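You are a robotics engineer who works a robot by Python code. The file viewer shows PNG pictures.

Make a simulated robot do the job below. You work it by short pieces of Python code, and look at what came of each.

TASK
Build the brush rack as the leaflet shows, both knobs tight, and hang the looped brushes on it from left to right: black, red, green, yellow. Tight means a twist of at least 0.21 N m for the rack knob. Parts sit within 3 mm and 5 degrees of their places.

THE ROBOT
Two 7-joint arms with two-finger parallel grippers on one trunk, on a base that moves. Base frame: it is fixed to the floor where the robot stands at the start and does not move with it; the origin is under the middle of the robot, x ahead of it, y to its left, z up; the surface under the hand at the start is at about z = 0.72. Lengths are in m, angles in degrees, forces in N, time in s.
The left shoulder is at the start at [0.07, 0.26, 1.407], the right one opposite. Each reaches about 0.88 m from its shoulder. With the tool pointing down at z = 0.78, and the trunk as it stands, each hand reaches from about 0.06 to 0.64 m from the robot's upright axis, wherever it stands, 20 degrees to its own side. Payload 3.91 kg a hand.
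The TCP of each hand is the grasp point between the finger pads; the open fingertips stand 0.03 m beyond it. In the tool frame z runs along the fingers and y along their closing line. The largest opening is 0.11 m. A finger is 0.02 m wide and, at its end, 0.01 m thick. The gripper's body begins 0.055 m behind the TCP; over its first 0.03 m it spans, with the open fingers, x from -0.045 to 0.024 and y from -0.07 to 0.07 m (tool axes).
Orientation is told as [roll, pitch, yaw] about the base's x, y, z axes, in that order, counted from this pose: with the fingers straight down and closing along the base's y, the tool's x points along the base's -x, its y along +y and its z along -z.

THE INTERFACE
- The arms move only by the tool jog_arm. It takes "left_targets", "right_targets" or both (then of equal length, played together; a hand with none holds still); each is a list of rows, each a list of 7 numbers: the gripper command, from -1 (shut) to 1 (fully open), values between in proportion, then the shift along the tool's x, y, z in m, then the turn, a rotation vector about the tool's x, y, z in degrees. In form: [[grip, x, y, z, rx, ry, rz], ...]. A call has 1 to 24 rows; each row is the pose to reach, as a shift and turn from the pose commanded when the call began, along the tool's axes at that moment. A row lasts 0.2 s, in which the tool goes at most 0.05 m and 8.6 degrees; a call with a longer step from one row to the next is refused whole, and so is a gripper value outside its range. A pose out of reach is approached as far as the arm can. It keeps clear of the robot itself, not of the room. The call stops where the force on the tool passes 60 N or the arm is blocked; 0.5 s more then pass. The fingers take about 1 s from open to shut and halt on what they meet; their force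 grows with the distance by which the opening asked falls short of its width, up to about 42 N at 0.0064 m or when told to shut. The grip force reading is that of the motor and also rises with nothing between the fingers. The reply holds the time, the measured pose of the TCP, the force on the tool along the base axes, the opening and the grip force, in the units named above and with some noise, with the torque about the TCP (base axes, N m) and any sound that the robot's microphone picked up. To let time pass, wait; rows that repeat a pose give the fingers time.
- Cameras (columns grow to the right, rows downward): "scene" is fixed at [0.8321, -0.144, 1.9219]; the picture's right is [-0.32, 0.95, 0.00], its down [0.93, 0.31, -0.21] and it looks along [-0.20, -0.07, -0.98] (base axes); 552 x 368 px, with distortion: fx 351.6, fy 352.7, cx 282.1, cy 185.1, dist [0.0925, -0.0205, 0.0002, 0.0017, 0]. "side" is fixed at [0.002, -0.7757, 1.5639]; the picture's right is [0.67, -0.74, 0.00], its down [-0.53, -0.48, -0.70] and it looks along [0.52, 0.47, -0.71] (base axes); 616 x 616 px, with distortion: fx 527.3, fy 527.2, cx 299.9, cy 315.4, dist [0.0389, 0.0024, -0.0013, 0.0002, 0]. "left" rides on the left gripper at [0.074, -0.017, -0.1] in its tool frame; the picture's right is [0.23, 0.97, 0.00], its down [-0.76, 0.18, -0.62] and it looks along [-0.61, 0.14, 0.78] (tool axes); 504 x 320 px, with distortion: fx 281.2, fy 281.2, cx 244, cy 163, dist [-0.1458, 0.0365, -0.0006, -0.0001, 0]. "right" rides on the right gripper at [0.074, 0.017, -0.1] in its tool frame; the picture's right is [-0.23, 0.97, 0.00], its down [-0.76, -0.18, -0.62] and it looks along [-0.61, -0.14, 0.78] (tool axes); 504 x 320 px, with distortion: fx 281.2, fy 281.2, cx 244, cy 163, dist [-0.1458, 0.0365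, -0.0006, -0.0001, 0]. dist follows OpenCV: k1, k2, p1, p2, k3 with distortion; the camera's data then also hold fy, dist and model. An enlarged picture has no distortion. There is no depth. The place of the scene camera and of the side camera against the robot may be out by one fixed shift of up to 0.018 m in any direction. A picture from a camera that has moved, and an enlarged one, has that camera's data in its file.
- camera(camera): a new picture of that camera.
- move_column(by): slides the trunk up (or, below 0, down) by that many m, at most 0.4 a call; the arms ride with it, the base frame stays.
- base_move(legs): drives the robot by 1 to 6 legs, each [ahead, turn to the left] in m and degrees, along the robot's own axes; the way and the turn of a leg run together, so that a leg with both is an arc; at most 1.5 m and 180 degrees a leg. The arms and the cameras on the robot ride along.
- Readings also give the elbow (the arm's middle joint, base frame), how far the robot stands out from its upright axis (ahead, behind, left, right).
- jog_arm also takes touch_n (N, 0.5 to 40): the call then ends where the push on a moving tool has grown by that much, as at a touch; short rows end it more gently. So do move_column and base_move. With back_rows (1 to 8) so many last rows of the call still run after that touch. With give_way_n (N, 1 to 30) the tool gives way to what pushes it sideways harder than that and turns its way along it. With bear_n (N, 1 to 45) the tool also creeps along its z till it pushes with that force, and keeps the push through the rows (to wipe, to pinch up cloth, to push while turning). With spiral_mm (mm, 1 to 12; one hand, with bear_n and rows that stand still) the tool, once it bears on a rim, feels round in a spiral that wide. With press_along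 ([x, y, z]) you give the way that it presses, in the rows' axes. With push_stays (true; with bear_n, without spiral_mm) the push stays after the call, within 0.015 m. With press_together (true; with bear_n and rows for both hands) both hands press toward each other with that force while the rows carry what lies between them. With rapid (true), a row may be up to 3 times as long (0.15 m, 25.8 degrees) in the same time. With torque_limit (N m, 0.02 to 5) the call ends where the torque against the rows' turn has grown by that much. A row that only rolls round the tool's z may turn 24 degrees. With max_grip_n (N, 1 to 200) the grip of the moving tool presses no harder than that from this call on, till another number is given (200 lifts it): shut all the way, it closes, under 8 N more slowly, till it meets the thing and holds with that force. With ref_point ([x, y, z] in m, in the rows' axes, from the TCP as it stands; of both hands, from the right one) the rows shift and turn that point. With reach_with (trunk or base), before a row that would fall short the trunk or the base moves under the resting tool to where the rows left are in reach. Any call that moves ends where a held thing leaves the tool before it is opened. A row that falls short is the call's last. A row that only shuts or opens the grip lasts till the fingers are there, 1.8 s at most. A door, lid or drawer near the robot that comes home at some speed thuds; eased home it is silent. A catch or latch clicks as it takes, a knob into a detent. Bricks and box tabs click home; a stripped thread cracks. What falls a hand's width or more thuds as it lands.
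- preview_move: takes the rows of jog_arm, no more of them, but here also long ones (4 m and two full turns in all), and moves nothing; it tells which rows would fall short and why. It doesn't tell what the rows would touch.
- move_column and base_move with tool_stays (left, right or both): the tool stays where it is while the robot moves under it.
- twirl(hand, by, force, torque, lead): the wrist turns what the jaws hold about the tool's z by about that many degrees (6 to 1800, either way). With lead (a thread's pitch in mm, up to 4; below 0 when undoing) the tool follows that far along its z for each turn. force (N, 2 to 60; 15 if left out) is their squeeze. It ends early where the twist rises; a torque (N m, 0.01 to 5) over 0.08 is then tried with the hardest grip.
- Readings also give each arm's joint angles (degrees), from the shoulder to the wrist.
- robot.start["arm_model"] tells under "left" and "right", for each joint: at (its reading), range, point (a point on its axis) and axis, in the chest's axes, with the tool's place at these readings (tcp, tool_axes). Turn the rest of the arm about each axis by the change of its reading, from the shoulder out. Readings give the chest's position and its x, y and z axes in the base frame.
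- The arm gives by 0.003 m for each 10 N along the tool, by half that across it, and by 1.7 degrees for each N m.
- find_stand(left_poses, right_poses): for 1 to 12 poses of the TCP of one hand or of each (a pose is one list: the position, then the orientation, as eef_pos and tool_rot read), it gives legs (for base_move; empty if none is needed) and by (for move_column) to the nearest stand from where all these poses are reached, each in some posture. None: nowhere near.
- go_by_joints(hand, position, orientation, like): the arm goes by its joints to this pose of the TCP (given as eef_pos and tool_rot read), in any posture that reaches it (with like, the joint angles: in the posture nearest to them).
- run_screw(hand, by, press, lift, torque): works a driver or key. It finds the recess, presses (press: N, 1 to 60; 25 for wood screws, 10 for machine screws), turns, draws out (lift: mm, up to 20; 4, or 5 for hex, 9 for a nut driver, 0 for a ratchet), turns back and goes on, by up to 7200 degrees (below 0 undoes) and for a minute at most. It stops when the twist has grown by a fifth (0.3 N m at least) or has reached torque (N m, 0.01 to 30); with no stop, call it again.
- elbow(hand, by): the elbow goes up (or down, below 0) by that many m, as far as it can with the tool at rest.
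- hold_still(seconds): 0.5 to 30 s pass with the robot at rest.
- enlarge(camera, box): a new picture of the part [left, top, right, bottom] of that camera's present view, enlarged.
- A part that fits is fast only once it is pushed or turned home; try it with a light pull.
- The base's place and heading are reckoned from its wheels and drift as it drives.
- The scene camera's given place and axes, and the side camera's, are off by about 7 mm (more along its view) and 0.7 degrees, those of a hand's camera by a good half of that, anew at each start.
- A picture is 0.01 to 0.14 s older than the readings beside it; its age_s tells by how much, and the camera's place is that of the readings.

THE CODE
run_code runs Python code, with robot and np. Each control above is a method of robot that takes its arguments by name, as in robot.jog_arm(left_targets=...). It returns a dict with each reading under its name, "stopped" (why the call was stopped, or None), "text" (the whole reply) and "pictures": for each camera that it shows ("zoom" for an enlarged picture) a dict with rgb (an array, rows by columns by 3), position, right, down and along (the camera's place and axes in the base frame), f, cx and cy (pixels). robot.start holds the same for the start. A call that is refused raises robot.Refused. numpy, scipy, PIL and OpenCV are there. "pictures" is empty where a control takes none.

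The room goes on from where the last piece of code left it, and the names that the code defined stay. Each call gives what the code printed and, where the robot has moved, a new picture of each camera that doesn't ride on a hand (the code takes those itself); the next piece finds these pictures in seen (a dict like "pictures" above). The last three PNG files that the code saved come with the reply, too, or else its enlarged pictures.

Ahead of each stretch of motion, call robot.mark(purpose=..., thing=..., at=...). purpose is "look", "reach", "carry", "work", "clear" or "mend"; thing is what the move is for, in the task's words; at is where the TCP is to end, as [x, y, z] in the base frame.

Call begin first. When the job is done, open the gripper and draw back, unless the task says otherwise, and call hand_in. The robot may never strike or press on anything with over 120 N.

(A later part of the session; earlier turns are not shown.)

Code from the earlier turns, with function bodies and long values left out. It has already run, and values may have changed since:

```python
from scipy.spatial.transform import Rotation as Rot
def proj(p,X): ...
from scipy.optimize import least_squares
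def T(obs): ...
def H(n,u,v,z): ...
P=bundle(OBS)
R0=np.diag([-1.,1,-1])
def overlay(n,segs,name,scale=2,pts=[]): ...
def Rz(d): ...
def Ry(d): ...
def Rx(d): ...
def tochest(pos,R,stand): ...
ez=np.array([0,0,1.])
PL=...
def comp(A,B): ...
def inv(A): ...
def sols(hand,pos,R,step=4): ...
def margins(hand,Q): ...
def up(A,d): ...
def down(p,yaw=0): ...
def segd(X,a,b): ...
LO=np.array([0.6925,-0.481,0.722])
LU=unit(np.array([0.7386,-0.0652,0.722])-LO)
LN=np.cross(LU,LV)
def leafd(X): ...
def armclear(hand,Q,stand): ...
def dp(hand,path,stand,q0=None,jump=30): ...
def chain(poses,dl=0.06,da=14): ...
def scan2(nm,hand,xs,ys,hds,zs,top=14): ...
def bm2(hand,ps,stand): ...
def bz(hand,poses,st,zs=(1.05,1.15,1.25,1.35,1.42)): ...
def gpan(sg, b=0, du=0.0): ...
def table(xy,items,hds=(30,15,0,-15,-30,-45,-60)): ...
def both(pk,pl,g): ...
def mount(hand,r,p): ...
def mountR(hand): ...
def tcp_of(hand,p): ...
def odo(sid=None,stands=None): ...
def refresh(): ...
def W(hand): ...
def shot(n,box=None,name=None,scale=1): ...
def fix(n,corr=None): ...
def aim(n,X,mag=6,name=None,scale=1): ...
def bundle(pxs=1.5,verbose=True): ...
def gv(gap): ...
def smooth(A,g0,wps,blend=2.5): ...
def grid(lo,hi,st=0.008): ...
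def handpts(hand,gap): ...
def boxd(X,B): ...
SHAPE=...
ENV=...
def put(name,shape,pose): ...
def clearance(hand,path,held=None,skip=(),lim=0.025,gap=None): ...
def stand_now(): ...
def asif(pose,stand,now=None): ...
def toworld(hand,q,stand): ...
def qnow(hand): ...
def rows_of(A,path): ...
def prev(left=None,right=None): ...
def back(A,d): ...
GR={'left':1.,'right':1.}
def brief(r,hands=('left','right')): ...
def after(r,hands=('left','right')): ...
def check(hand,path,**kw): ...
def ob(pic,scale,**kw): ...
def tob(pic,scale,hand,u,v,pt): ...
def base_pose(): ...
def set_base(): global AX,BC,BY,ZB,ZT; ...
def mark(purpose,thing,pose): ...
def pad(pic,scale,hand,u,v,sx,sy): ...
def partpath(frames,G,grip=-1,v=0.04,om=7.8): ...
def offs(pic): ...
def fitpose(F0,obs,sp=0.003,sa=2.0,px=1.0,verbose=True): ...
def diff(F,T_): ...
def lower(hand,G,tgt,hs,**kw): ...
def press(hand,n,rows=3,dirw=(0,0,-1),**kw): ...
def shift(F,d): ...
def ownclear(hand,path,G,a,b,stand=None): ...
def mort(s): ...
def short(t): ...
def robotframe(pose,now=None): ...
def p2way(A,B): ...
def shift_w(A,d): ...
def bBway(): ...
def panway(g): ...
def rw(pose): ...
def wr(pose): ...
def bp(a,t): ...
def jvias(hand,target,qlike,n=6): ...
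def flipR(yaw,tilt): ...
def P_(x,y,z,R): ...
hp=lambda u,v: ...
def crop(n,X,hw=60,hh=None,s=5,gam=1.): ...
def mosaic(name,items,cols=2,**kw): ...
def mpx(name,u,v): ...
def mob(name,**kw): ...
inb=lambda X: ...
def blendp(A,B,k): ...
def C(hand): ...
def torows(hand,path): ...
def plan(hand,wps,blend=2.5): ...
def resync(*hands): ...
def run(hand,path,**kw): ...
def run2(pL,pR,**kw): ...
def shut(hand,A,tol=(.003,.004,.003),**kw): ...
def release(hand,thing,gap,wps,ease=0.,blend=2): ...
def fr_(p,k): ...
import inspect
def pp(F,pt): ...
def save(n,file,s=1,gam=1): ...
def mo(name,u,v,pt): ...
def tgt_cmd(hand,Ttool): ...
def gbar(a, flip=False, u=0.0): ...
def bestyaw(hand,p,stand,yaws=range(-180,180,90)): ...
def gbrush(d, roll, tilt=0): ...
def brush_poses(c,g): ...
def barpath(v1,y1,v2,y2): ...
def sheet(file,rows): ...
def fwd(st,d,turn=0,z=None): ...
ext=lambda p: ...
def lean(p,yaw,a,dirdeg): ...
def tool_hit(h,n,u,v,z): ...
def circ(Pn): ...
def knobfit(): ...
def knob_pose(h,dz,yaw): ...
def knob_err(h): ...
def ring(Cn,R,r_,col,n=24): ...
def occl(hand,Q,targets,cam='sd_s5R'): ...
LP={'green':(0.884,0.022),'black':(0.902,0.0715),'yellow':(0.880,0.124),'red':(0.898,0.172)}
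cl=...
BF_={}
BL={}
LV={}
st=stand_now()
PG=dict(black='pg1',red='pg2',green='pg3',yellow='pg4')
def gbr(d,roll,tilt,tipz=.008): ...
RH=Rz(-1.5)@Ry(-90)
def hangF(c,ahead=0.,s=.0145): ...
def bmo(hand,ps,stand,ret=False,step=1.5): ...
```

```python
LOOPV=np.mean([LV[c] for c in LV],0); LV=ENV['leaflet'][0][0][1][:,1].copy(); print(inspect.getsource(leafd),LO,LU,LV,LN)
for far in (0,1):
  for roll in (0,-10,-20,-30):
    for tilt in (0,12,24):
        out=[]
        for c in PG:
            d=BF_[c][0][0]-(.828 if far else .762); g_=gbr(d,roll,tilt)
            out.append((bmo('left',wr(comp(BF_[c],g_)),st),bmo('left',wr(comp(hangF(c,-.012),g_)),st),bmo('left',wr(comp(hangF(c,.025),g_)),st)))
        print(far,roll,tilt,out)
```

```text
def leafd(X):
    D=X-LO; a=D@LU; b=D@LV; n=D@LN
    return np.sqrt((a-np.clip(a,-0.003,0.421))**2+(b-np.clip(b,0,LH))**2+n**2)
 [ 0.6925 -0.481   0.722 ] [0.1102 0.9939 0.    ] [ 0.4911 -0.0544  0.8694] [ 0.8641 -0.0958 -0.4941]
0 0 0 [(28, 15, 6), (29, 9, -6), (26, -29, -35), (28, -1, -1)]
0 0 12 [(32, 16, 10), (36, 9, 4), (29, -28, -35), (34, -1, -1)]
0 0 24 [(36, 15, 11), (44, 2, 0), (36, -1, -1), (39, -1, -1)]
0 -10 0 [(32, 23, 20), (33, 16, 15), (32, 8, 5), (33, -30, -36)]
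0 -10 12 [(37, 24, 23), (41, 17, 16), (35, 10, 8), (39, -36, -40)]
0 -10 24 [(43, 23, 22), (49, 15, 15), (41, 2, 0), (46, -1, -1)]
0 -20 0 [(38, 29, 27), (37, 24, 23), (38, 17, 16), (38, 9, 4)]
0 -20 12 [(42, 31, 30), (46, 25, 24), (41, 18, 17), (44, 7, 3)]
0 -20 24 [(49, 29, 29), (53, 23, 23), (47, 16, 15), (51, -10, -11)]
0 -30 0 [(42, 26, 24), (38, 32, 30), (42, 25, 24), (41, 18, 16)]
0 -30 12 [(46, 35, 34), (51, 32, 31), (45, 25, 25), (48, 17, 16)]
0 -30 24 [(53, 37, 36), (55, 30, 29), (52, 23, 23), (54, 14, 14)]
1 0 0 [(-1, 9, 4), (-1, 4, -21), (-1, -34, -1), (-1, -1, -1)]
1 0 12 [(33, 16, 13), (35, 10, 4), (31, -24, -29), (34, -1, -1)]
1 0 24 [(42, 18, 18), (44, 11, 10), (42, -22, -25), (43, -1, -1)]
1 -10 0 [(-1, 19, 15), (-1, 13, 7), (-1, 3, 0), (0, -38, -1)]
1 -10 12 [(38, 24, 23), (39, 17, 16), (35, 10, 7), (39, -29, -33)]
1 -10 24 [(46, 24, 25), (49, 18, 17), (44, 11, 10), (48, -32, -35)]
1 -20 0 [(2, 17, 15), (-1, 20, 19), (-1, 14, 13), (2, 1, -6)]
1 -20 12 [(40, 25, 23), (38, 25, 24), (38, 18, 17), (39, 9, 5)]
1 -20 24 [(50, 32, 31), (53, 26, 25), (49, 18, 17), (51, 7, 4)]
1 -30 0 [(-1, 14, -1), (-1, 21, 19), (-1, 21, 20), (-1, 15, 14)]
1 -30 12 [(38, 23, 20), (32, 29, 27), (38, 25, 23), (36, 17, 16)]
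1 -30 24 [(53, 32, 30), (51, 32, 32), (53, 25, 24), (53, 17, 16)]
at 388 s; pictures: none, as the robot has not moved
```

```python
put('knL','knob',(np.r_[P['tL_stud'][:2],1.0355],np.eye(3)))
RAD=dict(black=.0065,red=.006,green=.0055,yellow=.0055)
for c in PG:
    SHAPE[c]=[([-BL[c]+.02,-.009,-.009],[-BL[c]+.06,.009,.009]),([-BL[c],-.003,-.003],[-BL[c]+.02,.003,.003]),([-BL[c]+.06,-RAD[c],-RAD[c]],[0,RAD[c],RAD[c]]),([0,-.008,-.001],[.026,.008,.001])]
    put(c,c,BF_[c])
RF=(np.array([.758,.102,.7197]),Rz(-2.55)); ENV['brushes']=[(RF,[-.04,-.1,0],[-.03,.1,.024]),(RF,[.039,-.1,0],[.05,.1,.024]),(RF,[-.03,-.01,0],[.04,.01,.006])]
put('pan','pan',PL['pan'])
DG=dict(black=.052,red=.050,green=.036,yellow=.033); XY=dict(black=-8,red=-10,green=-13,yellow=-17)
GBR={c:gbr(DG[c],-12,20) for c in PG}
def hangF(c,ahead=0.,s=.0145): return P[PG[c]]+RH[:,2]*ahead-[0,0,s],Rz(XY[c])@RH
for c in PG:
    pk=comp(BF_[c],GBR[c]); print(c,bmo('left',wr(pk),st,1),bmo('left',wr(comp(hangF(c,-.012),GBR[c])),st,1),bmo('left',wr(comp(hangF(c,.05),GBR[c])),st,1))
    print('   ',clearance('left',[(pk,gv(.027))],lim=.012,skip=(c,)),'|',clearance('left',[(comp(hangF(c,-.013,.0215),GBR[c]),gv(.027))],lim=.02))
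c='black'; pk=comp(BF_[c],GBR[c]); w=C('left'); go=gv(.027)
wps=[(up(w,.048),gv(.041),.025,14),(down(w[0]+[.07,.07,.06],170),gv(.041),.04,15),(lean([.72,.15,1.0],270,12,-30),go,.045,15),(back(pk,.09),go,.04,14),(back(pk,.045),go,.03,14)]
path=smooth(w,gv(.041),wps,2.5); path=[(p,gv(.041) if i<6 else go) for i,(p,_) in enumerate(path)]
check('left',path,lim=.04)
def carry(c,F0,g_,ahead=.016):
    hf=hangF(c,ahead); Fa=up(F0,.035)
    Fb_=(np.array([.75,F0[0][1]+.03,.885]),Rz(-8)@Ry(-22)); Fc=(np.array([.56,.13,.995]),Rz(-14)@Ry(-62)); Fd=(np.array([.44,.03,1.015]),Rz(-14)@Ry(-85)); Fe=(hf[0]+[-.035,.035,0],hf[1])
    Fs=[(Fa,.02,7),(Fb_,.048,8),(Fc,.048,8),(Fd,.048,8),(Fe,.048,8),(hf,.025,8)]
    return [(comp(f,g_),-1,a,b) for f,a,b in Fs]
cp=smooth(pk,-1,carry(c,BF_[c],GBR[c]),2.5); print(len(cp),clearance('left',cp[2:],held=(c,GBR[c]),skip=(c,),gap=.013,lim=.04))
print(short(prev(left=[wr(p[0]) for p in path[1::2]]+[wr(pk)]+[wr(p[0]) for p in cp[::-1][::3][::-1]]+[wr(comp(hangF(c,-.013,.0215),GBR[c]))])))
```

```text
black (45, [68, 34, -99, 53, -39, -4, 126]) (30, [-10, 9, -55, 113, 49, 16, -10]) (28, [-15, 10, -62, 116, 53, 21, -15])
    finger-table 3.5mm@0; finger-brushes 10.0mm@0; | finger-p2 9.7mm@0;
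red (46, [67, 43, -100, 54, -36, 2, 121]) (27, [-3, 4, -63, 106, 54, 14, -10]) (25, [-8, 4, -69, 109, 58, 19, -15])
    finger-table 3.5mm@0; finger-brushes 6.0mm@0; | clear
green (43, [68, 28, -98, 50, -40, -7, 128]) (22, [6, 0, -71, 100, 61, 9, -8]) (20, [-1, -2, -74, 103, 61, 15, -15])
    finger-table 2.8mm@0; finger-brushes 10.6mm@0; | clear
yellow (46, [67, 39, -99, 55, -38, -2, 124]) (17, [14, -6, -78, 90, 65, 6, -2]) (15, [7, -8, -81, 93, 67, 10, -8])
    finger-table 3.1mm@0; finger-brushes 5.8mm@0; | finger-p1 16.7mm@0;
25 rows, max step 0.034 m 14.6 deg (rv 16.2)
 preview: every row is in reach
 clearance: finger-p2 13.7mm@0; finger-bar 13.8mm@0; finger-knL 3.9mm@0; finger-brushes 21.2mm@24; finger-black 25.1mm@24; finger-yellow 25.3mm@24;
20 finger-brushes 19.7mm@0; finger-green 38.1mm@0; finger-yellow 32.9mm@0; held-brushes 22.0mm@0; held-green 39.0mm@0; held-yellow 31.5mm@0; held-base 21.3mm@17; held-bar 8.5mm@17; finger-p2 32.6mm@17; held-p2 39.7mm@17; held-pan 39.8mm@17;
OK
at 388 s; pictures: scene, side
```

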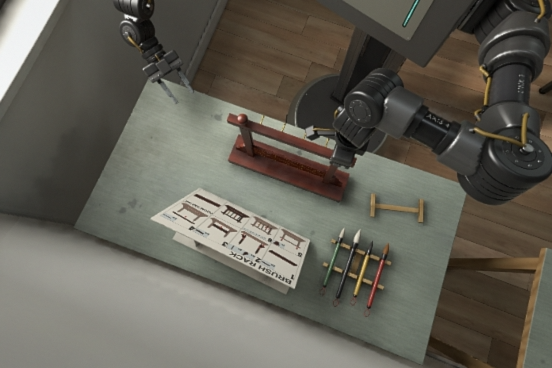

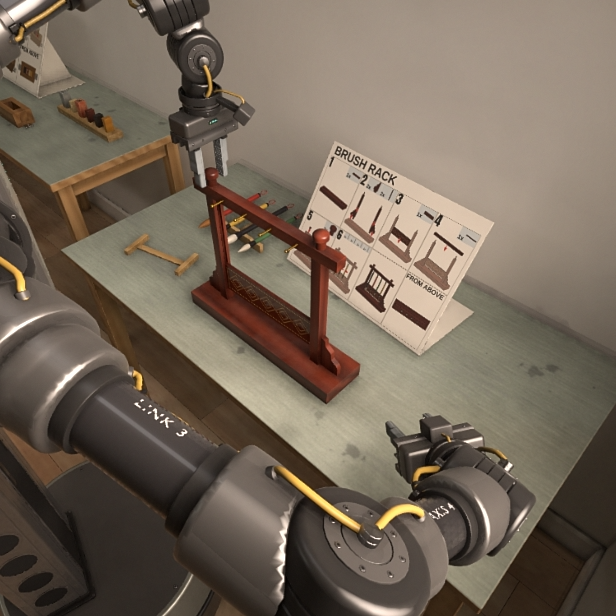

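```python
wps=[(up(w,.055),gv(.041),.028,14),(down(w[0]+[.07,.07,.065],170),gv(.041),.04,17),(lean([.72,.15,1.0],270,12,-30),go,.045,17),(back(pk,.09),go,.04,16),(back(pk,.04),go,.03,14)]
path=smooth(w,gv(.041),wps,2.5); path=[(p,gv(.041) if i<8 else go) for i,(p,_) in enumerate(path)]
assert check('left',path,lim=.03) and len(path)<=24
mark('reach','black brush',pk); r=run('left',path,rapid=True)
def show_brush(c,n,file,F=None,scale=2):
    F=F or BF_[c]; V=np.vstack([np.zeros(3),LOOPV*[1,1,0]]); segs=[(pp(F,V[i]),pp(F,V[(i+1)%6]),'lime') for i in range(6)]
    segs+=[(pp(F,(x,0,0)),pp(F,(x-.01,0,0)),'cyan') for x in np.arange(0,-.12,-.01)]
    overlay(n,segs,file,scale)
shot('l_bk0',[118,40,370,200]); show_brush('black','l_bk0','a.png')
```

```text
23 rows, max step 0.039 m 16.5 deg (rv 18.3)
 preview: every row is in reach
 clearance: finger-p2 13.8mm@0; finger-bar 14.3mm@0; finger-knL 3.9mm@0; finger-brushes 17.3mm@22; finger-black 20.8mm@22; finger-yellow 22.4mm@22;
t=392.8 stopped=None
 left pos [0.8148, 0.0873, 0.7974] rot [-12.5, -19.4, 1.8] F [-0.5, 0.2, -1.1] T [0.04, -0.04, -0.03] gap 0.0271 gf 0.0 q [76.3, 38.5, -109.3, 65.5, -38.1, -4.7, 136.1] 
 stand [0.0693, -0.0679, -17.4] 1.2419 {"left joints allow a turn about the tool's z of": [330.0, -320.0]}
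 off target mm [2.2 0.2 1.7]
at 393 s; pictures: scene, side, a.png
```

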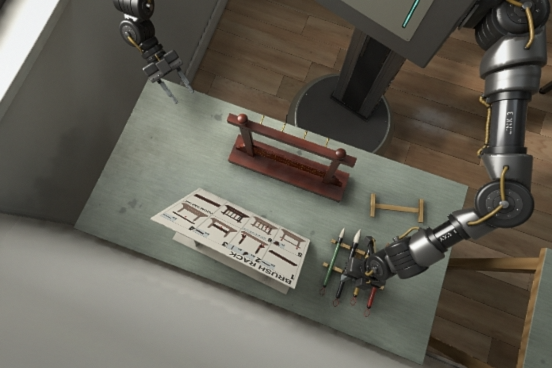

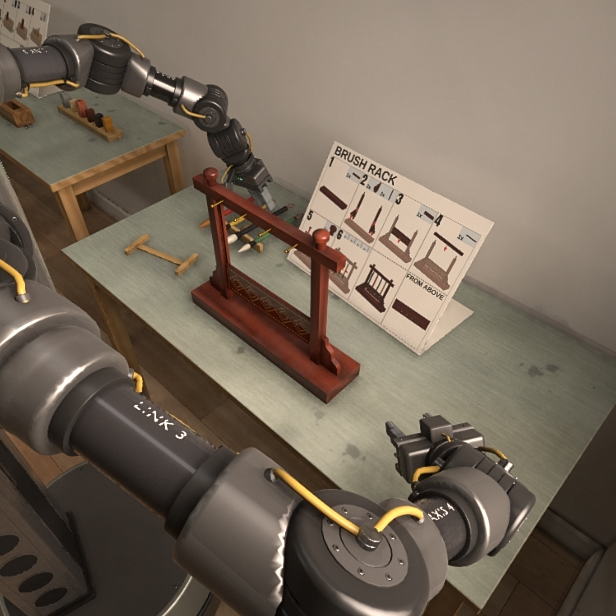

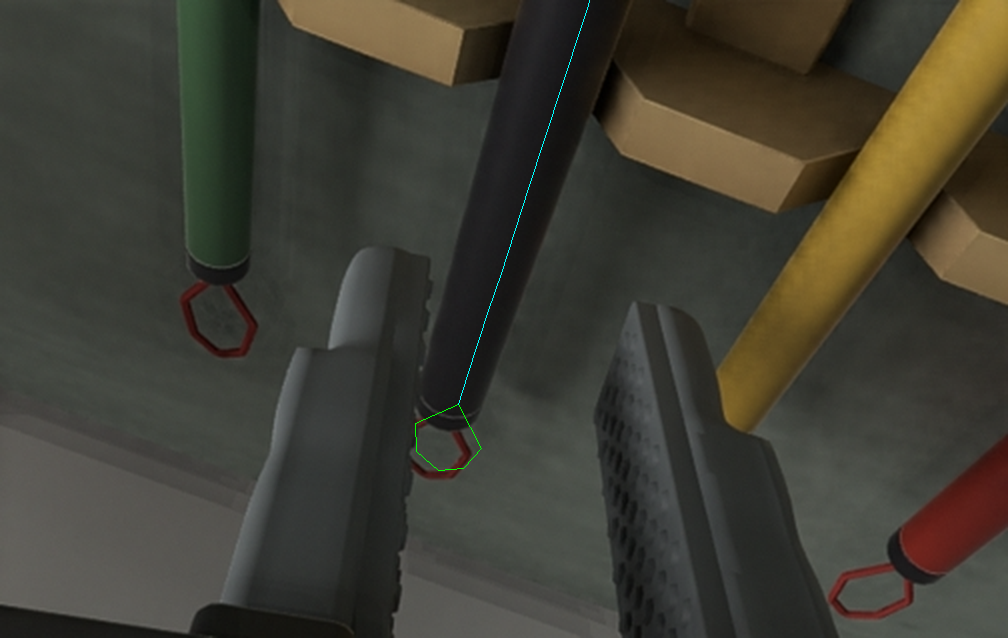

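```python
def fitshift(n,s,pts,lines=(),x0=np.zeros(3),sig=(.004,.004,.002)):
    p=fix(n)
    def res(x):
        o=[proj(p,X+x)[0]-((np.array(uv)+.5)/s-.5) for X,uv in pts]
        for F,uv in lines:
            a,b=proj(p,np.array([F[0]+x,pp(F,(-.08,0,0))+x])); d=(b-a)/np.linalg.norm(b-a); q=(np.array(uv)+.5)/s-.5-a; o.append([d[0]*q[1]-d[1]*q[0]])
        return np.r_[np.concatenate(o)/.7,(x-x0)/sig]
    r_=least_squares(res,x0,x_scale=.001,loss='soft_l1',f_scale=2); print('shift mm',np.round(r_.x*1000,2),'res',np.round(r_.fun[:-3]*.7,1)); return r_.x
LOOPV=np.array([[.0117,-.0076,0],[.0215,-.0056,0],[.0256,0,0],[.0215,.0056,0],[.0117,.0076,0]])
pts=[(pp(BF_['green'],v),uv) for v,uv in zip(LOOPV,[(183,303),(191,334),(217,353),(243,353),(255,325)])]+[(pp(BF_['red'],v),uv) for v,uv in zip(LOOPV,[(844,577),(832,599),(842,614),(878,615),(911,601)])]
dB=fitshift('l_bk0',2,pts,[(BF_['black'],(573,0)),(BF_['black'],(497,240)),(BF_['green'],(218,10)),(BF_['yellow'],(985,20)),(BF_['yellow'],(760,370))])
pk2=(pk[0]+dB,pk[1])
path=plan('left',[(back(pk2,.012),go,.018,7),(back(pk2,.0005),go,.008,7)],1.5); print(len(path))
r=run('left',path); print(np.round(W('left')[1].T@(pk2[0]-W('left')[0])*1000,1))
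shot('l_bk1',[118,60,370,220]); show_brush('black','l_bk1','a.png',(BF_['black'][0]+dB,BF_['black'][1]))
```

```text
shift mm [ 2.9  -2.35  0.88] res [-0.2 -1.1  1.   0.3  0.6  1.4  0.1  0.2 -0.9  1.2  0.3 -0.9 -0.4 -0.7  1.8 -0.1 -0.1 -0.  -0.6 -0.7  0.5 -0.3  1.  -5.   2.2]
5
t=394.1 stopped=None
 left pos [0.8273, 0.0756, 0.7594] rot [-12.6, -19.4, 1.6] F [0.2, -0.5, 0.6] T [-0.01, -0.01, 0.01] gap 0.0271 gf 0.1 q [71.8, 32.5, -109.1, 53.5, -35.1, -0.6, 132.8] 
 stand [0.0693, -0.0679, -17.4] 1.2419 {"left joints allow a turn about the tool's z of": [330.0, -310.0]}
 off target mm [-1.3 -0.8 -0.9]
[-1.6  0.6 -0.1]
at 394 s; pictures: scene, side, a.png
```

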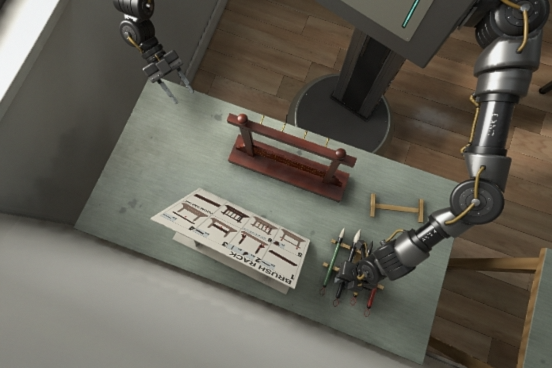

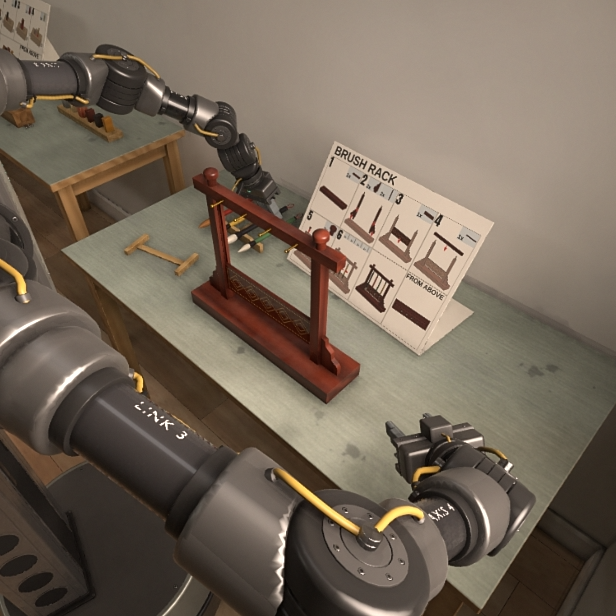

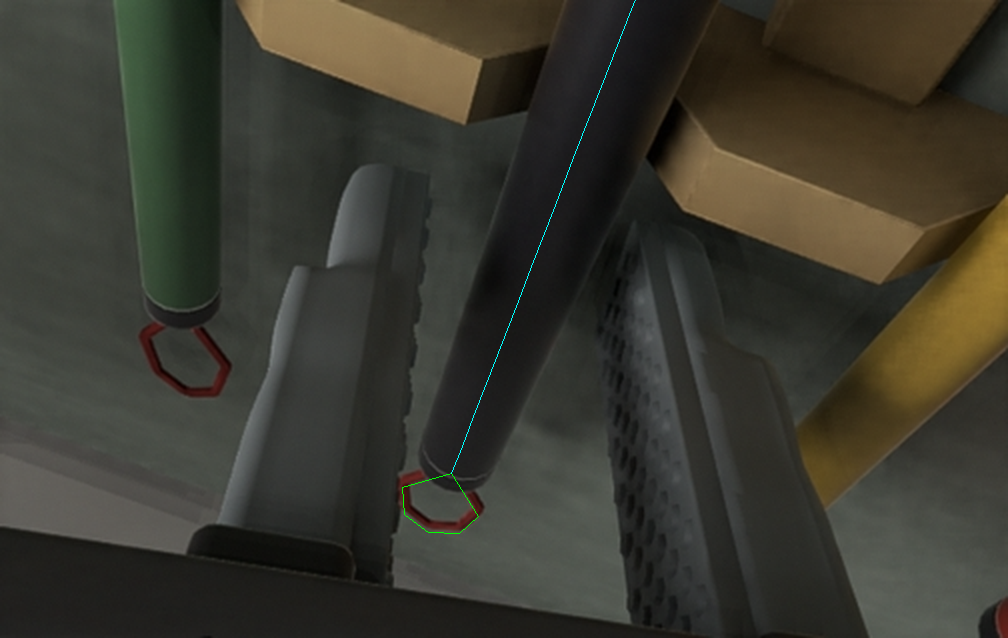

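```python
r=robot.jog_arm(left_targets=[[-1,0,0,0,0,0,0]]*2,max_grip_n=20); GR['left']=-1; after(r,('left',))
shot('l_bk2',[118,60,370,220]); show_brush('black','l_bk2','a.png',(BF_['black'][0]+dB,BF_['black'][1]))
shot('l_bk3',[190,155,274,208],'b.png',2)
```

```text
t=395.9 stopped=None
 left pos [0.8267, 0.0771, 0.7591] rot [-12.9, -19.5, 1.7] F [1.3, 0.1, 0.3] T [0.04, 0.01, 0.01] gap 0.0131 gf 17.0 q [71.7, 32.9, -108.8, 54.0, -34.8, -0.8, 132.8] 
 stand [0.0693, -0.0679, -17.4] 1.2419 {'left_mean force': [-0.03, 0.13, 0.27], 'right_mean force': [-0.14, 0.22, 0.0], "left joints allow a turn about the tool's z of": [330.0, -310.0]}
at 396 s; pictures: scene, side, a.png, b.png
```

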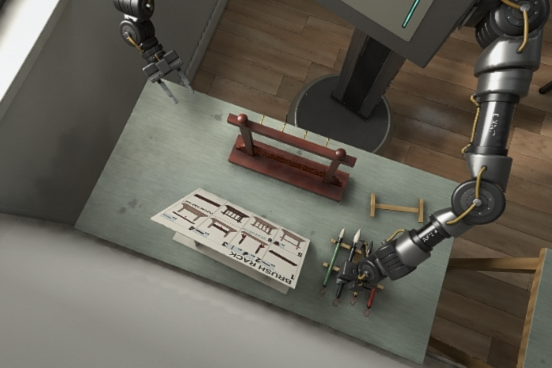

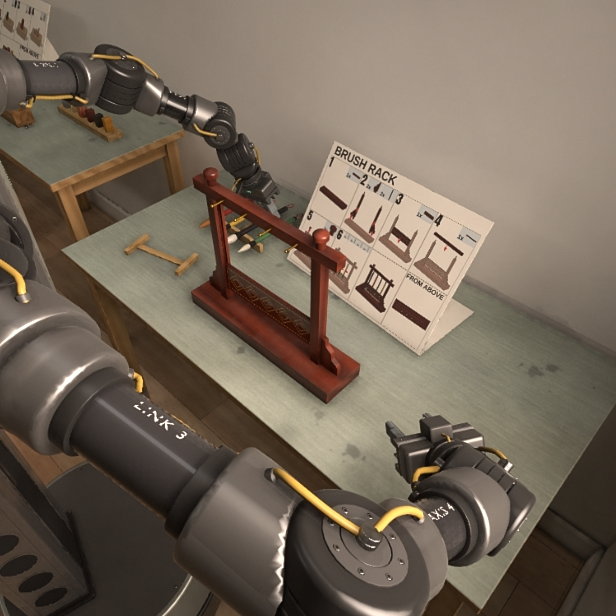

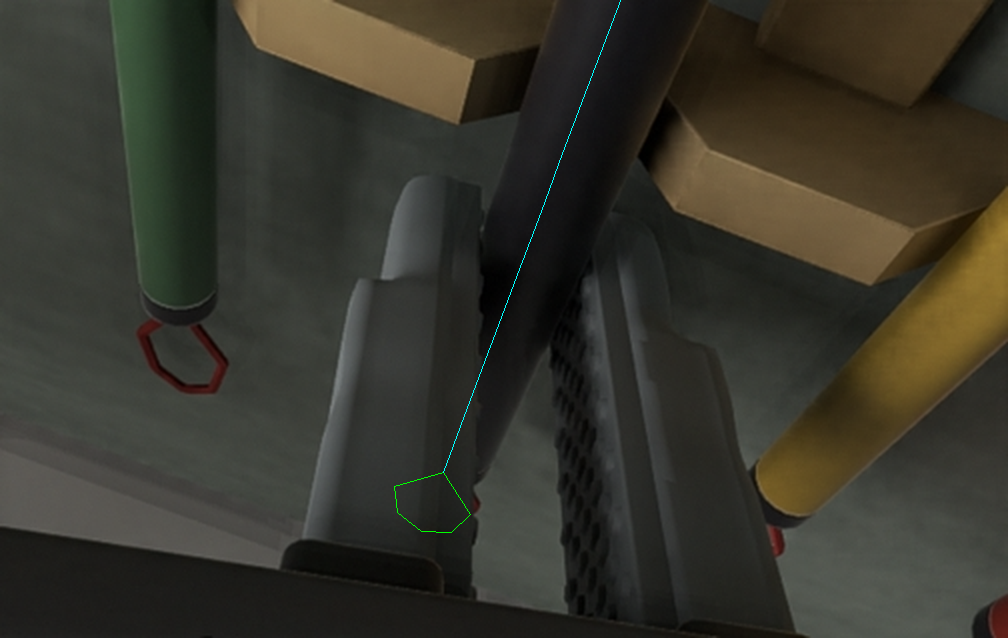

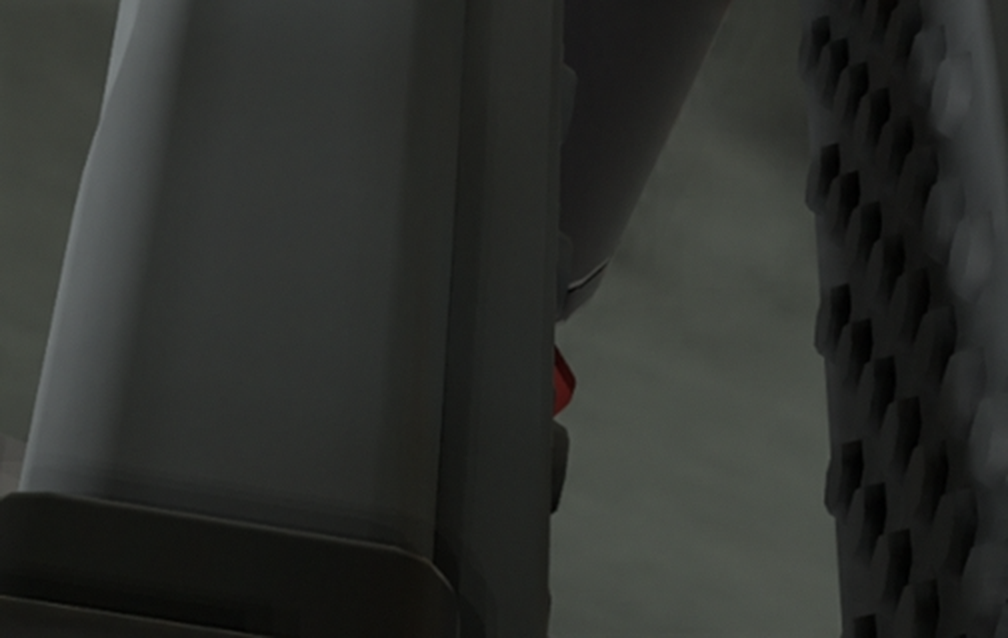

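```python
def held_frame(c,d):
    G=comp(inv((BF_[c][0]+d,BF_[c][1])),W('left')); G=(G[0],GBR[c][1])
    # the handle lies in the jaws' mid plane
    B=inv(G); B=(B[0]*[1,0,1],B[1]); return inv(B)
GH=held_frame('black',dB-[0,0,.0008]); print(np.round(GH[0],4),np.round(GBR['black'][0],4))
c='black'; F0=comp(C('left'),inv(GH)); cp=plan('left',carry(c,F0,GH),2.5)
assert check('left',cp,held=(c,GH),skip=(c,),gap=.013,lim=.03)
mark('carry','black brush',comp(hangF(c,-.013,.0215),GH)); r=run('left',cp)
def look_loop(c,tag):
    F=comp(W('left'),inv(GH)); X=pp(F,(.012,0,0))*.6+P[PG[c]]*.4
    for cam in ('sd','sc','r'): aim(cam+'_'+tag,X,6)
    mosaic('a.png',[('sd_'+tag,X),('sc_'+tag,X),('r_'+tag,X)],cols=3,hw=62,hh=75,s=4,gam=.65); return F
F=look_loop(c,'hk0'); diff(F,hangF(c,.016))
```

```text
[-0.0616  0.0043  0.0205] [-0.0595  0.0043  0.0202]
20 rows, max step 0.048 m 8.1 deg (rv 8.1)
 preview: every row is in reach
 clearance: finger-table 9.9mm@0; finger-brushes 15.2mm@0; finger-green 23.8mm@0; finger-yellow 24.4mm@0; held-table 14.9mm@0; held-brushes -5.1mm@0; held-green 29.8mm@0; held-base 21.3mm@19; held-bar 8.5mm@19;
t=400.3 stopped=None
 left pos [0.4551, -0.1073, 0.9484] rot [179.6, -70.3, 158.6] F [-0.1, 0.0, -0.1] T [0.0, 0.0, -0.01] gap 0.0131 gf 17.4 q [-4.0, 13.5, -71.0, 113.5, 65.1, 15.6, -8.9] 
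 stand [0.0693, -0.0679, -17.4] 1.2447 {"left joints allow a turn about the tool's z of": [160.0, -180.0]}
 off target mm [-2.5  0.1 -1. ]
part vs place: mm [-1.08 -0.61  2.17] deg [-0.22  0.27 -0.18]
at 400 s; pictures: scene, side, a.png
```

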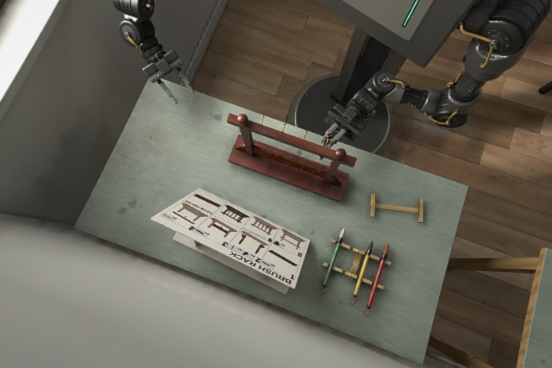

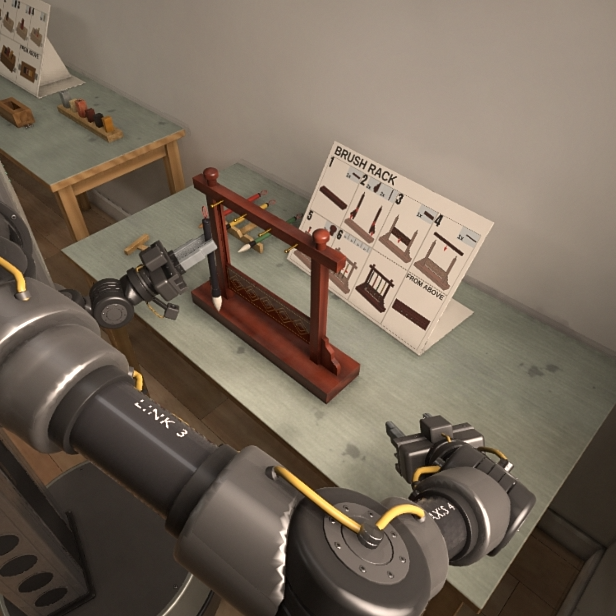

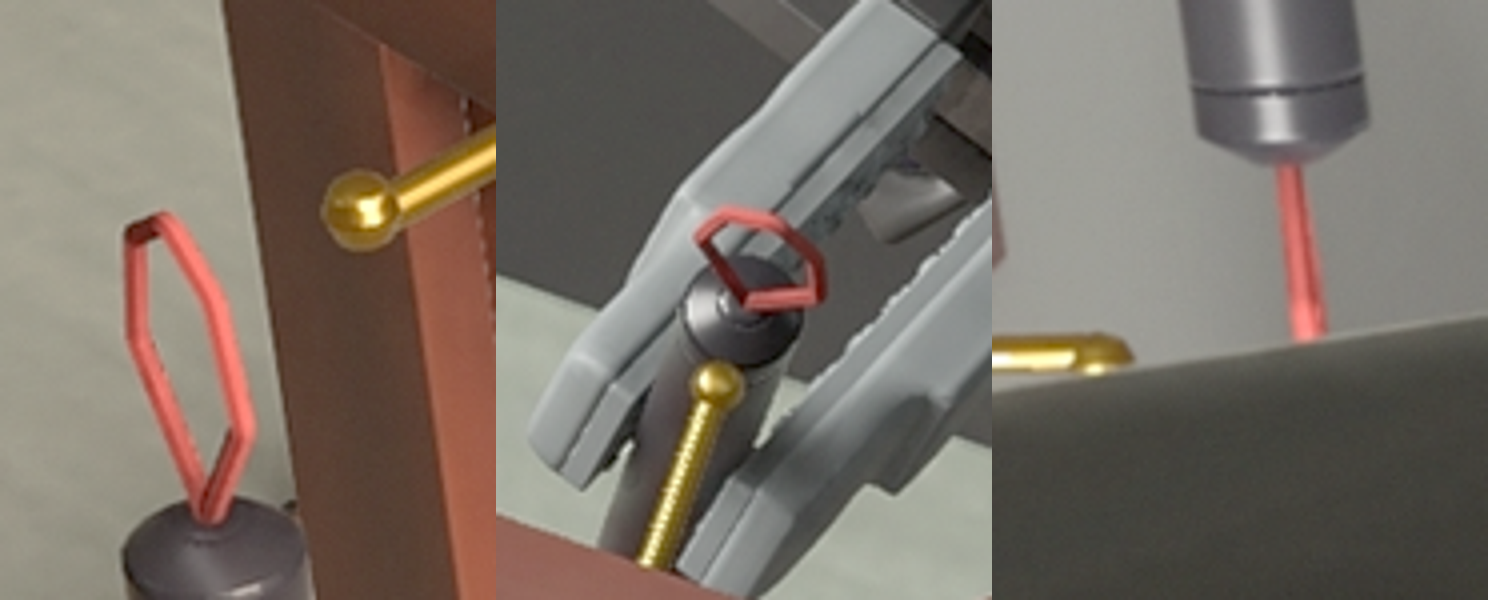

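```python
LV6=np.vstack([np.zeros(3),LOOPV])
def fit_loop(c,F,balls,sd,sc):
    mob('a.png',**{PG[c]:balls})
    obs=[mo('a.png',*uv,tuple(v)) for pts in (sd,sc) for uv,v in zip(pts,LV6) if uv]
    F2=fitpose(F,obs,sa=2.); ctr=pp(F2,(.0145,0,0)); e=RH.T@(ctr-P[PG[c]]); print('loop centre vs ball: up %.1f left %.1f toward robot %.1f'%tuple(e*1000),'yaw',np.round(np.degrees(Rot.from_matrix(F2[1]@RH.T).as_rotvec()),1)); return F2,e
F2,e=fit_loop(c,F,[(361,209),(718,386)],[(209,520),(245,433),(218,297),(162,220),(134,236),(138,340)],[(749,303),(703,240),(728,215),(771,218),(811,255),(818,296)])
def thread_path(e,depth=.013):
    cc=C('left'); base=cc[0]-RH@np.array([e[0],e[1],0])
    aheads=[e[2]-.004]+[a for a in (.009,.004,-.001,-.006,-.010) if a<e[2]-.006]
    path=[((base+RH[:,2]*(a-e[2]),cc[1]),-1) for a in aheads]
    path+=[((base+RH[:,2]*(-depth-e[2])-[0,0,dz],cc[1]),-1) for dz in (.001,.004,.0065)]
    return path
path=thread_path(e); check('left',path,gap=.013,lim=.02,skip=(c,)); print(np.round((C('left')[0]-W('left')[0])*1000,1))
```

```text
offsets {'sd_hk0': [0.9, -1.2], 'sc_hk0': [-0.7, 0.3]} moved [ 0.48  0.19 -2.65] [-0.22  0.59  0.59] res [[0.1, -1.4], [0.1, -1.0], [-0.8, 1.9], [1.4, 0.9], [0.0, 0.4], [-0.4, -0.7], [-0.8, -0.7], [-1.2, -1.1], [-0.6, -0.4], [1.2, 1.3], [1.3, 0.7], [0.5, -0.1]]
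loop centre vs ball: up -3.7 left -0.1 toward robot 17.5 yaw [-0.   0.8 -7.6]
9 rows, max step 0.005 m 0.3 deg (rv 0.0)
 preview: every row is in reach
 clearance: finger-p2 16.3mm@6;
[ 1.7 -0.1  0.7]
at 400 s; pictures: scene, side
```

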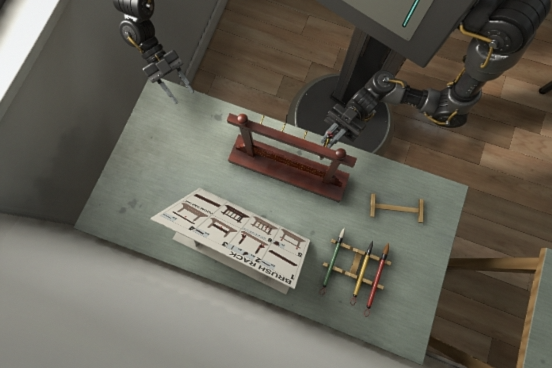

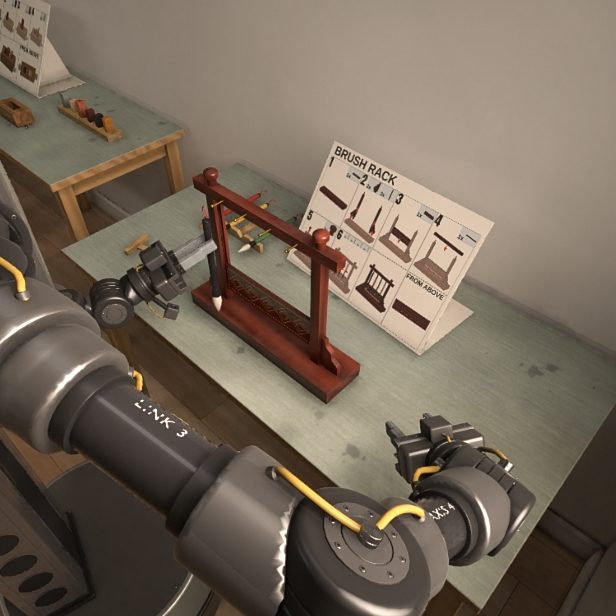

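```python
def thread_path(e,depth=.012):
    cc=C('left'); base=cc[0]-RH@np.array([e[0],e[1],0])
    aheads=[e[2]-.004]+[a for a in (.009,.004,-.001,-.006,-.010) if a<e[2]-.006]
    path=[((base+RH[:,2]*(a-e[2]),cc[1]),-1) for a in aheads]
    path+=[((base+RH[:,2]*(-depth-e[2])-[0,0,dz],cc[1]),-1) for dz in (.0015,.005,.0075)]
    return path
GH=comp(inv(F2),W('left')); path=thread_path(e)
mark('work','black brush',path[-1][0]); r=run('left',path,touch_n=2.5)
F=look_loop(c,'hk1'); print(np.round(RH.T@(pp(F,(.0145,0,0))-P[PG[c]])*1000,1))
```

```text
t=402.6 stopped=None
 left pos [0.4861, -0.1077, 0.9456] rot [179.9, -70.1, 158.3] F [0.3, -0.2, 0.0] T [0.03, 0.0, 0.0] gap 0.0131 gf 17.2 q [-1.4, 14.0, -68.2, 111.4, 63.7, 13.1, -5.8] 
 stand [0.0693, -0.0679, -17.4] 1.2447 {"left joints allow a turn about the tool's z of": [170.0, -180.0]}
 off target mm [-0.2  0.4  0.3]
[ -6.5   0.5 -13.3]
at 403 s; pictures: scene, side, a.png
```

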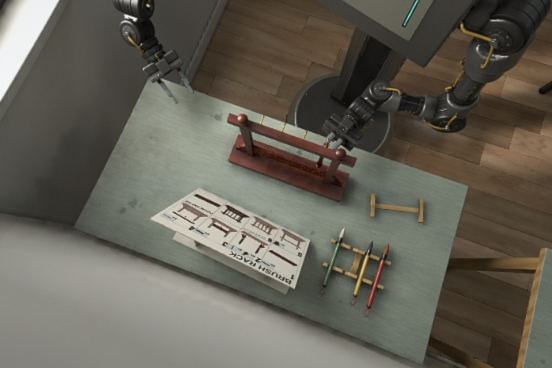

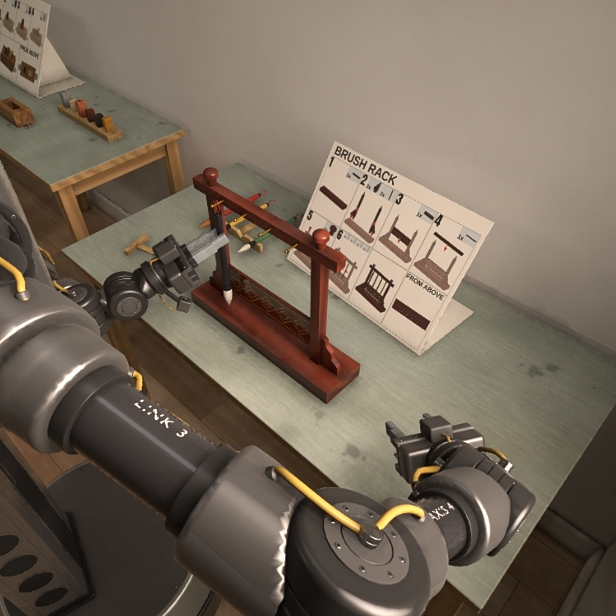

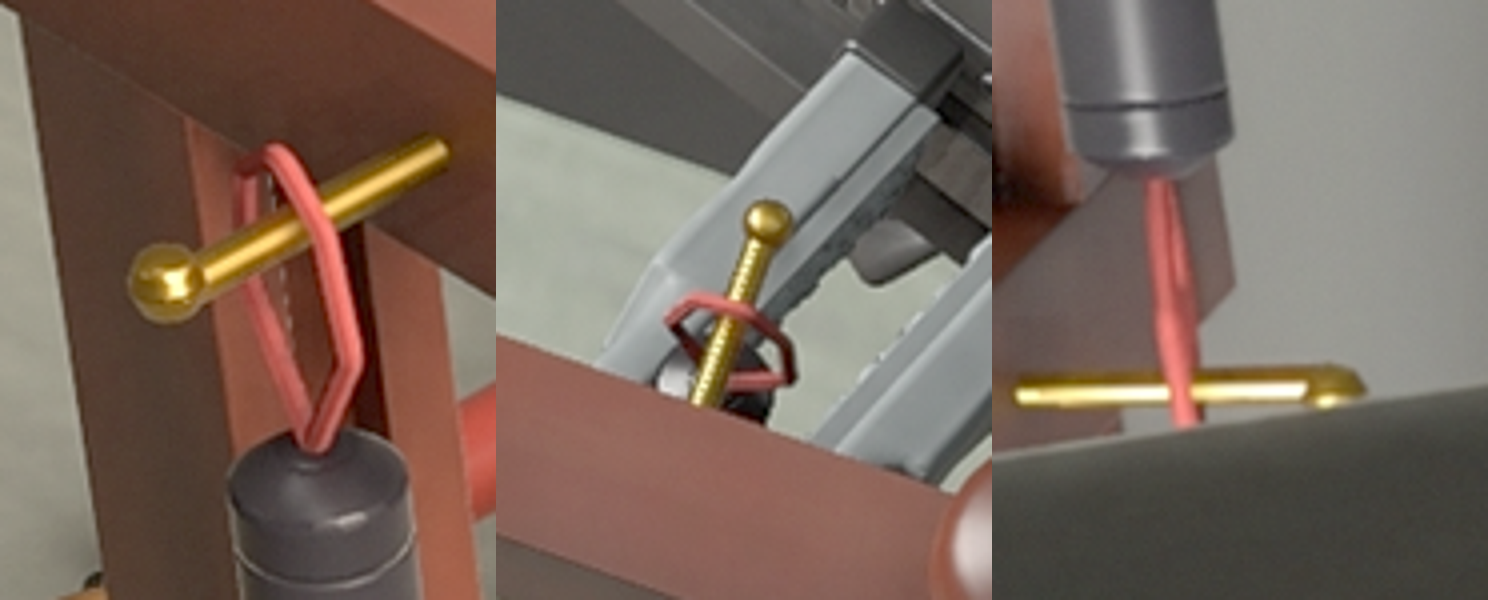

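```python
def let_go(c,dz):
    cc=up(C('left'),-dz); path=([(cc,-1)] if dz>.0005 else [])+[(cc,go)]+smooth(cc,go,[(back(cc,.02),go,.015),(back(cc,.05),go,.03)],1.5)
    mark('clear',c+' brush',path[-1][0]); r=run('left',path)
    ENV[c]=[((hangF(c,-.013,.0225)[0],RH),lo,hi) for lo,hi in SHAPE[c]]
    aim('sd_h'+c,hangF(c)[0]-[0,0,.08],3.5,'a.png',2)
let_go(c,.0035)
def reach_path(c,d):
    pk=comp((BF_[c][0]+d,BF_[c][1]),GBR[c]); w=C('left')
    A=(np.array([.43,.03,.955]),Rz(-14)@Ry(-80)@GBR[c][1]); B=(np.array([.56,.15,.93]),Rz(-12)@Ry(-50)@GBR[c][1])
    wps=[(A,go,.048,8.3),(B,go,.048,8.3),(back(pk,.09),go,.048,8.3),(back(pk,.025),go,.035,8),(back(pk,.0008),go,.011,8)]
    return plan('left',wps,2.5),pk
dB=np.array([.0022,-.0019,.0002]); path,pk=reach_path('red',dB); check('left',path,lim=.03)
```

```text
t=404.4 stopped=None
 left pos [0.4403, -0.0891, 0.9233] rot [179.7, -70.2, 158.5] F [-0.5, -0.3, 0.1] T [0.02, 0.0, 0.0] gap 0.0268 gf 0.1 q [-7.5, 15.0, -70.1, 110.8, 65.2, 20.1, -4.9] 
 stand [0.0693, -0.068, -17.4] 1.2447 {"left joints allow a turn about the tool's z of": [170.0, -180.0]}
 off target mm [-2.3  1.6 -1.6]
19 rows, max step 0.048 m 8.3 deg (rv 8.3)
 preview: every row is in reach
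 clearance: finger-brushes 8.1mm@18; finger-red 4.6mm@17; finger-table 4.4mm@18; finger-yellow 17.7mm@18;
at 404 s; pictures: scene, side, a.png
```

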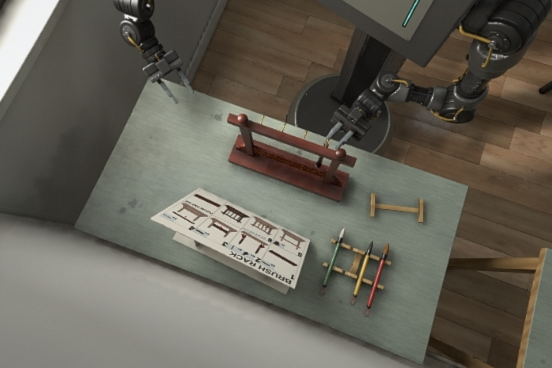

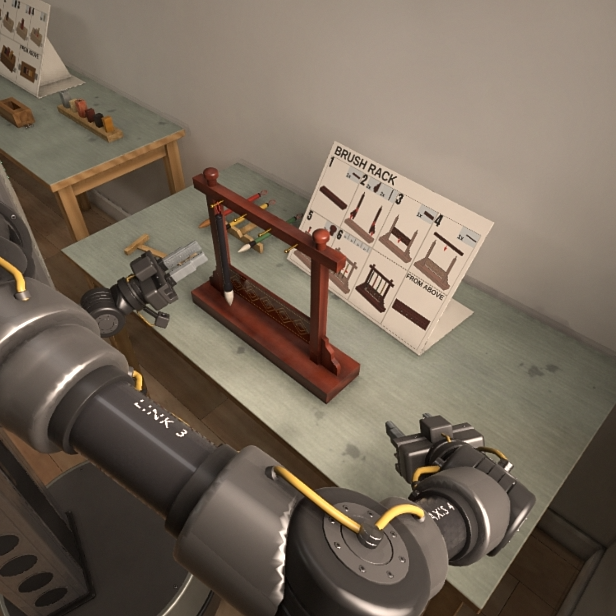

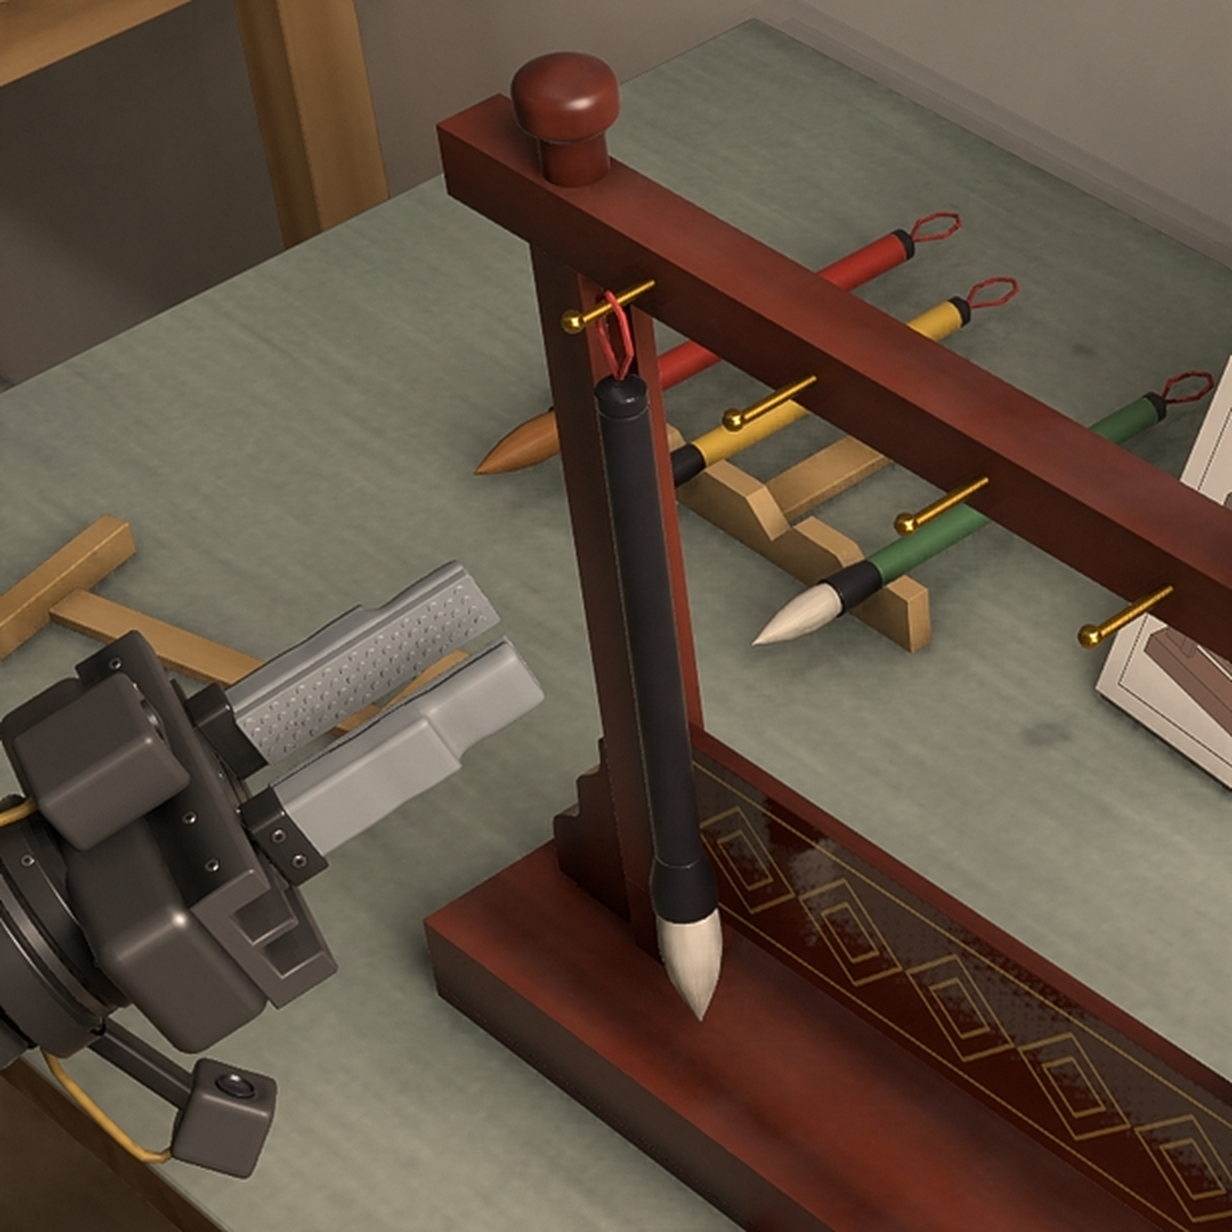

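```python
c='red'; mark('reach','red brush',pk); r=run('left',path); print(np.round(W('left')[1].T@(pk[0]-W('left')[0])*1000,1))
shot('l_rd1',[118,60,370,220]); show_brush(c,'l_rd1','a.png',(BF_[c][0]+dB,BF_[c][1]))
```

```text
t=408.6 stopped=None
 left pos [0.8271, 0.1786, 0.761] rot [-12.9, -19.7, 1.7] F [-0.3, -0.7, 0.0] T [-0.01, 0.03, -0.04] gap 0.0268 gf 0.0 q [55.0, 41.6, -66.0, 48.5, -48.9, -10.4, 100.0] 
 stand [0.0693, -0.068, -17.4] 1.2443 {"left joints allow a turn about the tool's z of": [320.0, -320.0]}
 off target mm [-0.   1.7  1.1]
[ 0.4 -1.4  2.2]
at 409 s; pictures: scene, side, a.png
```

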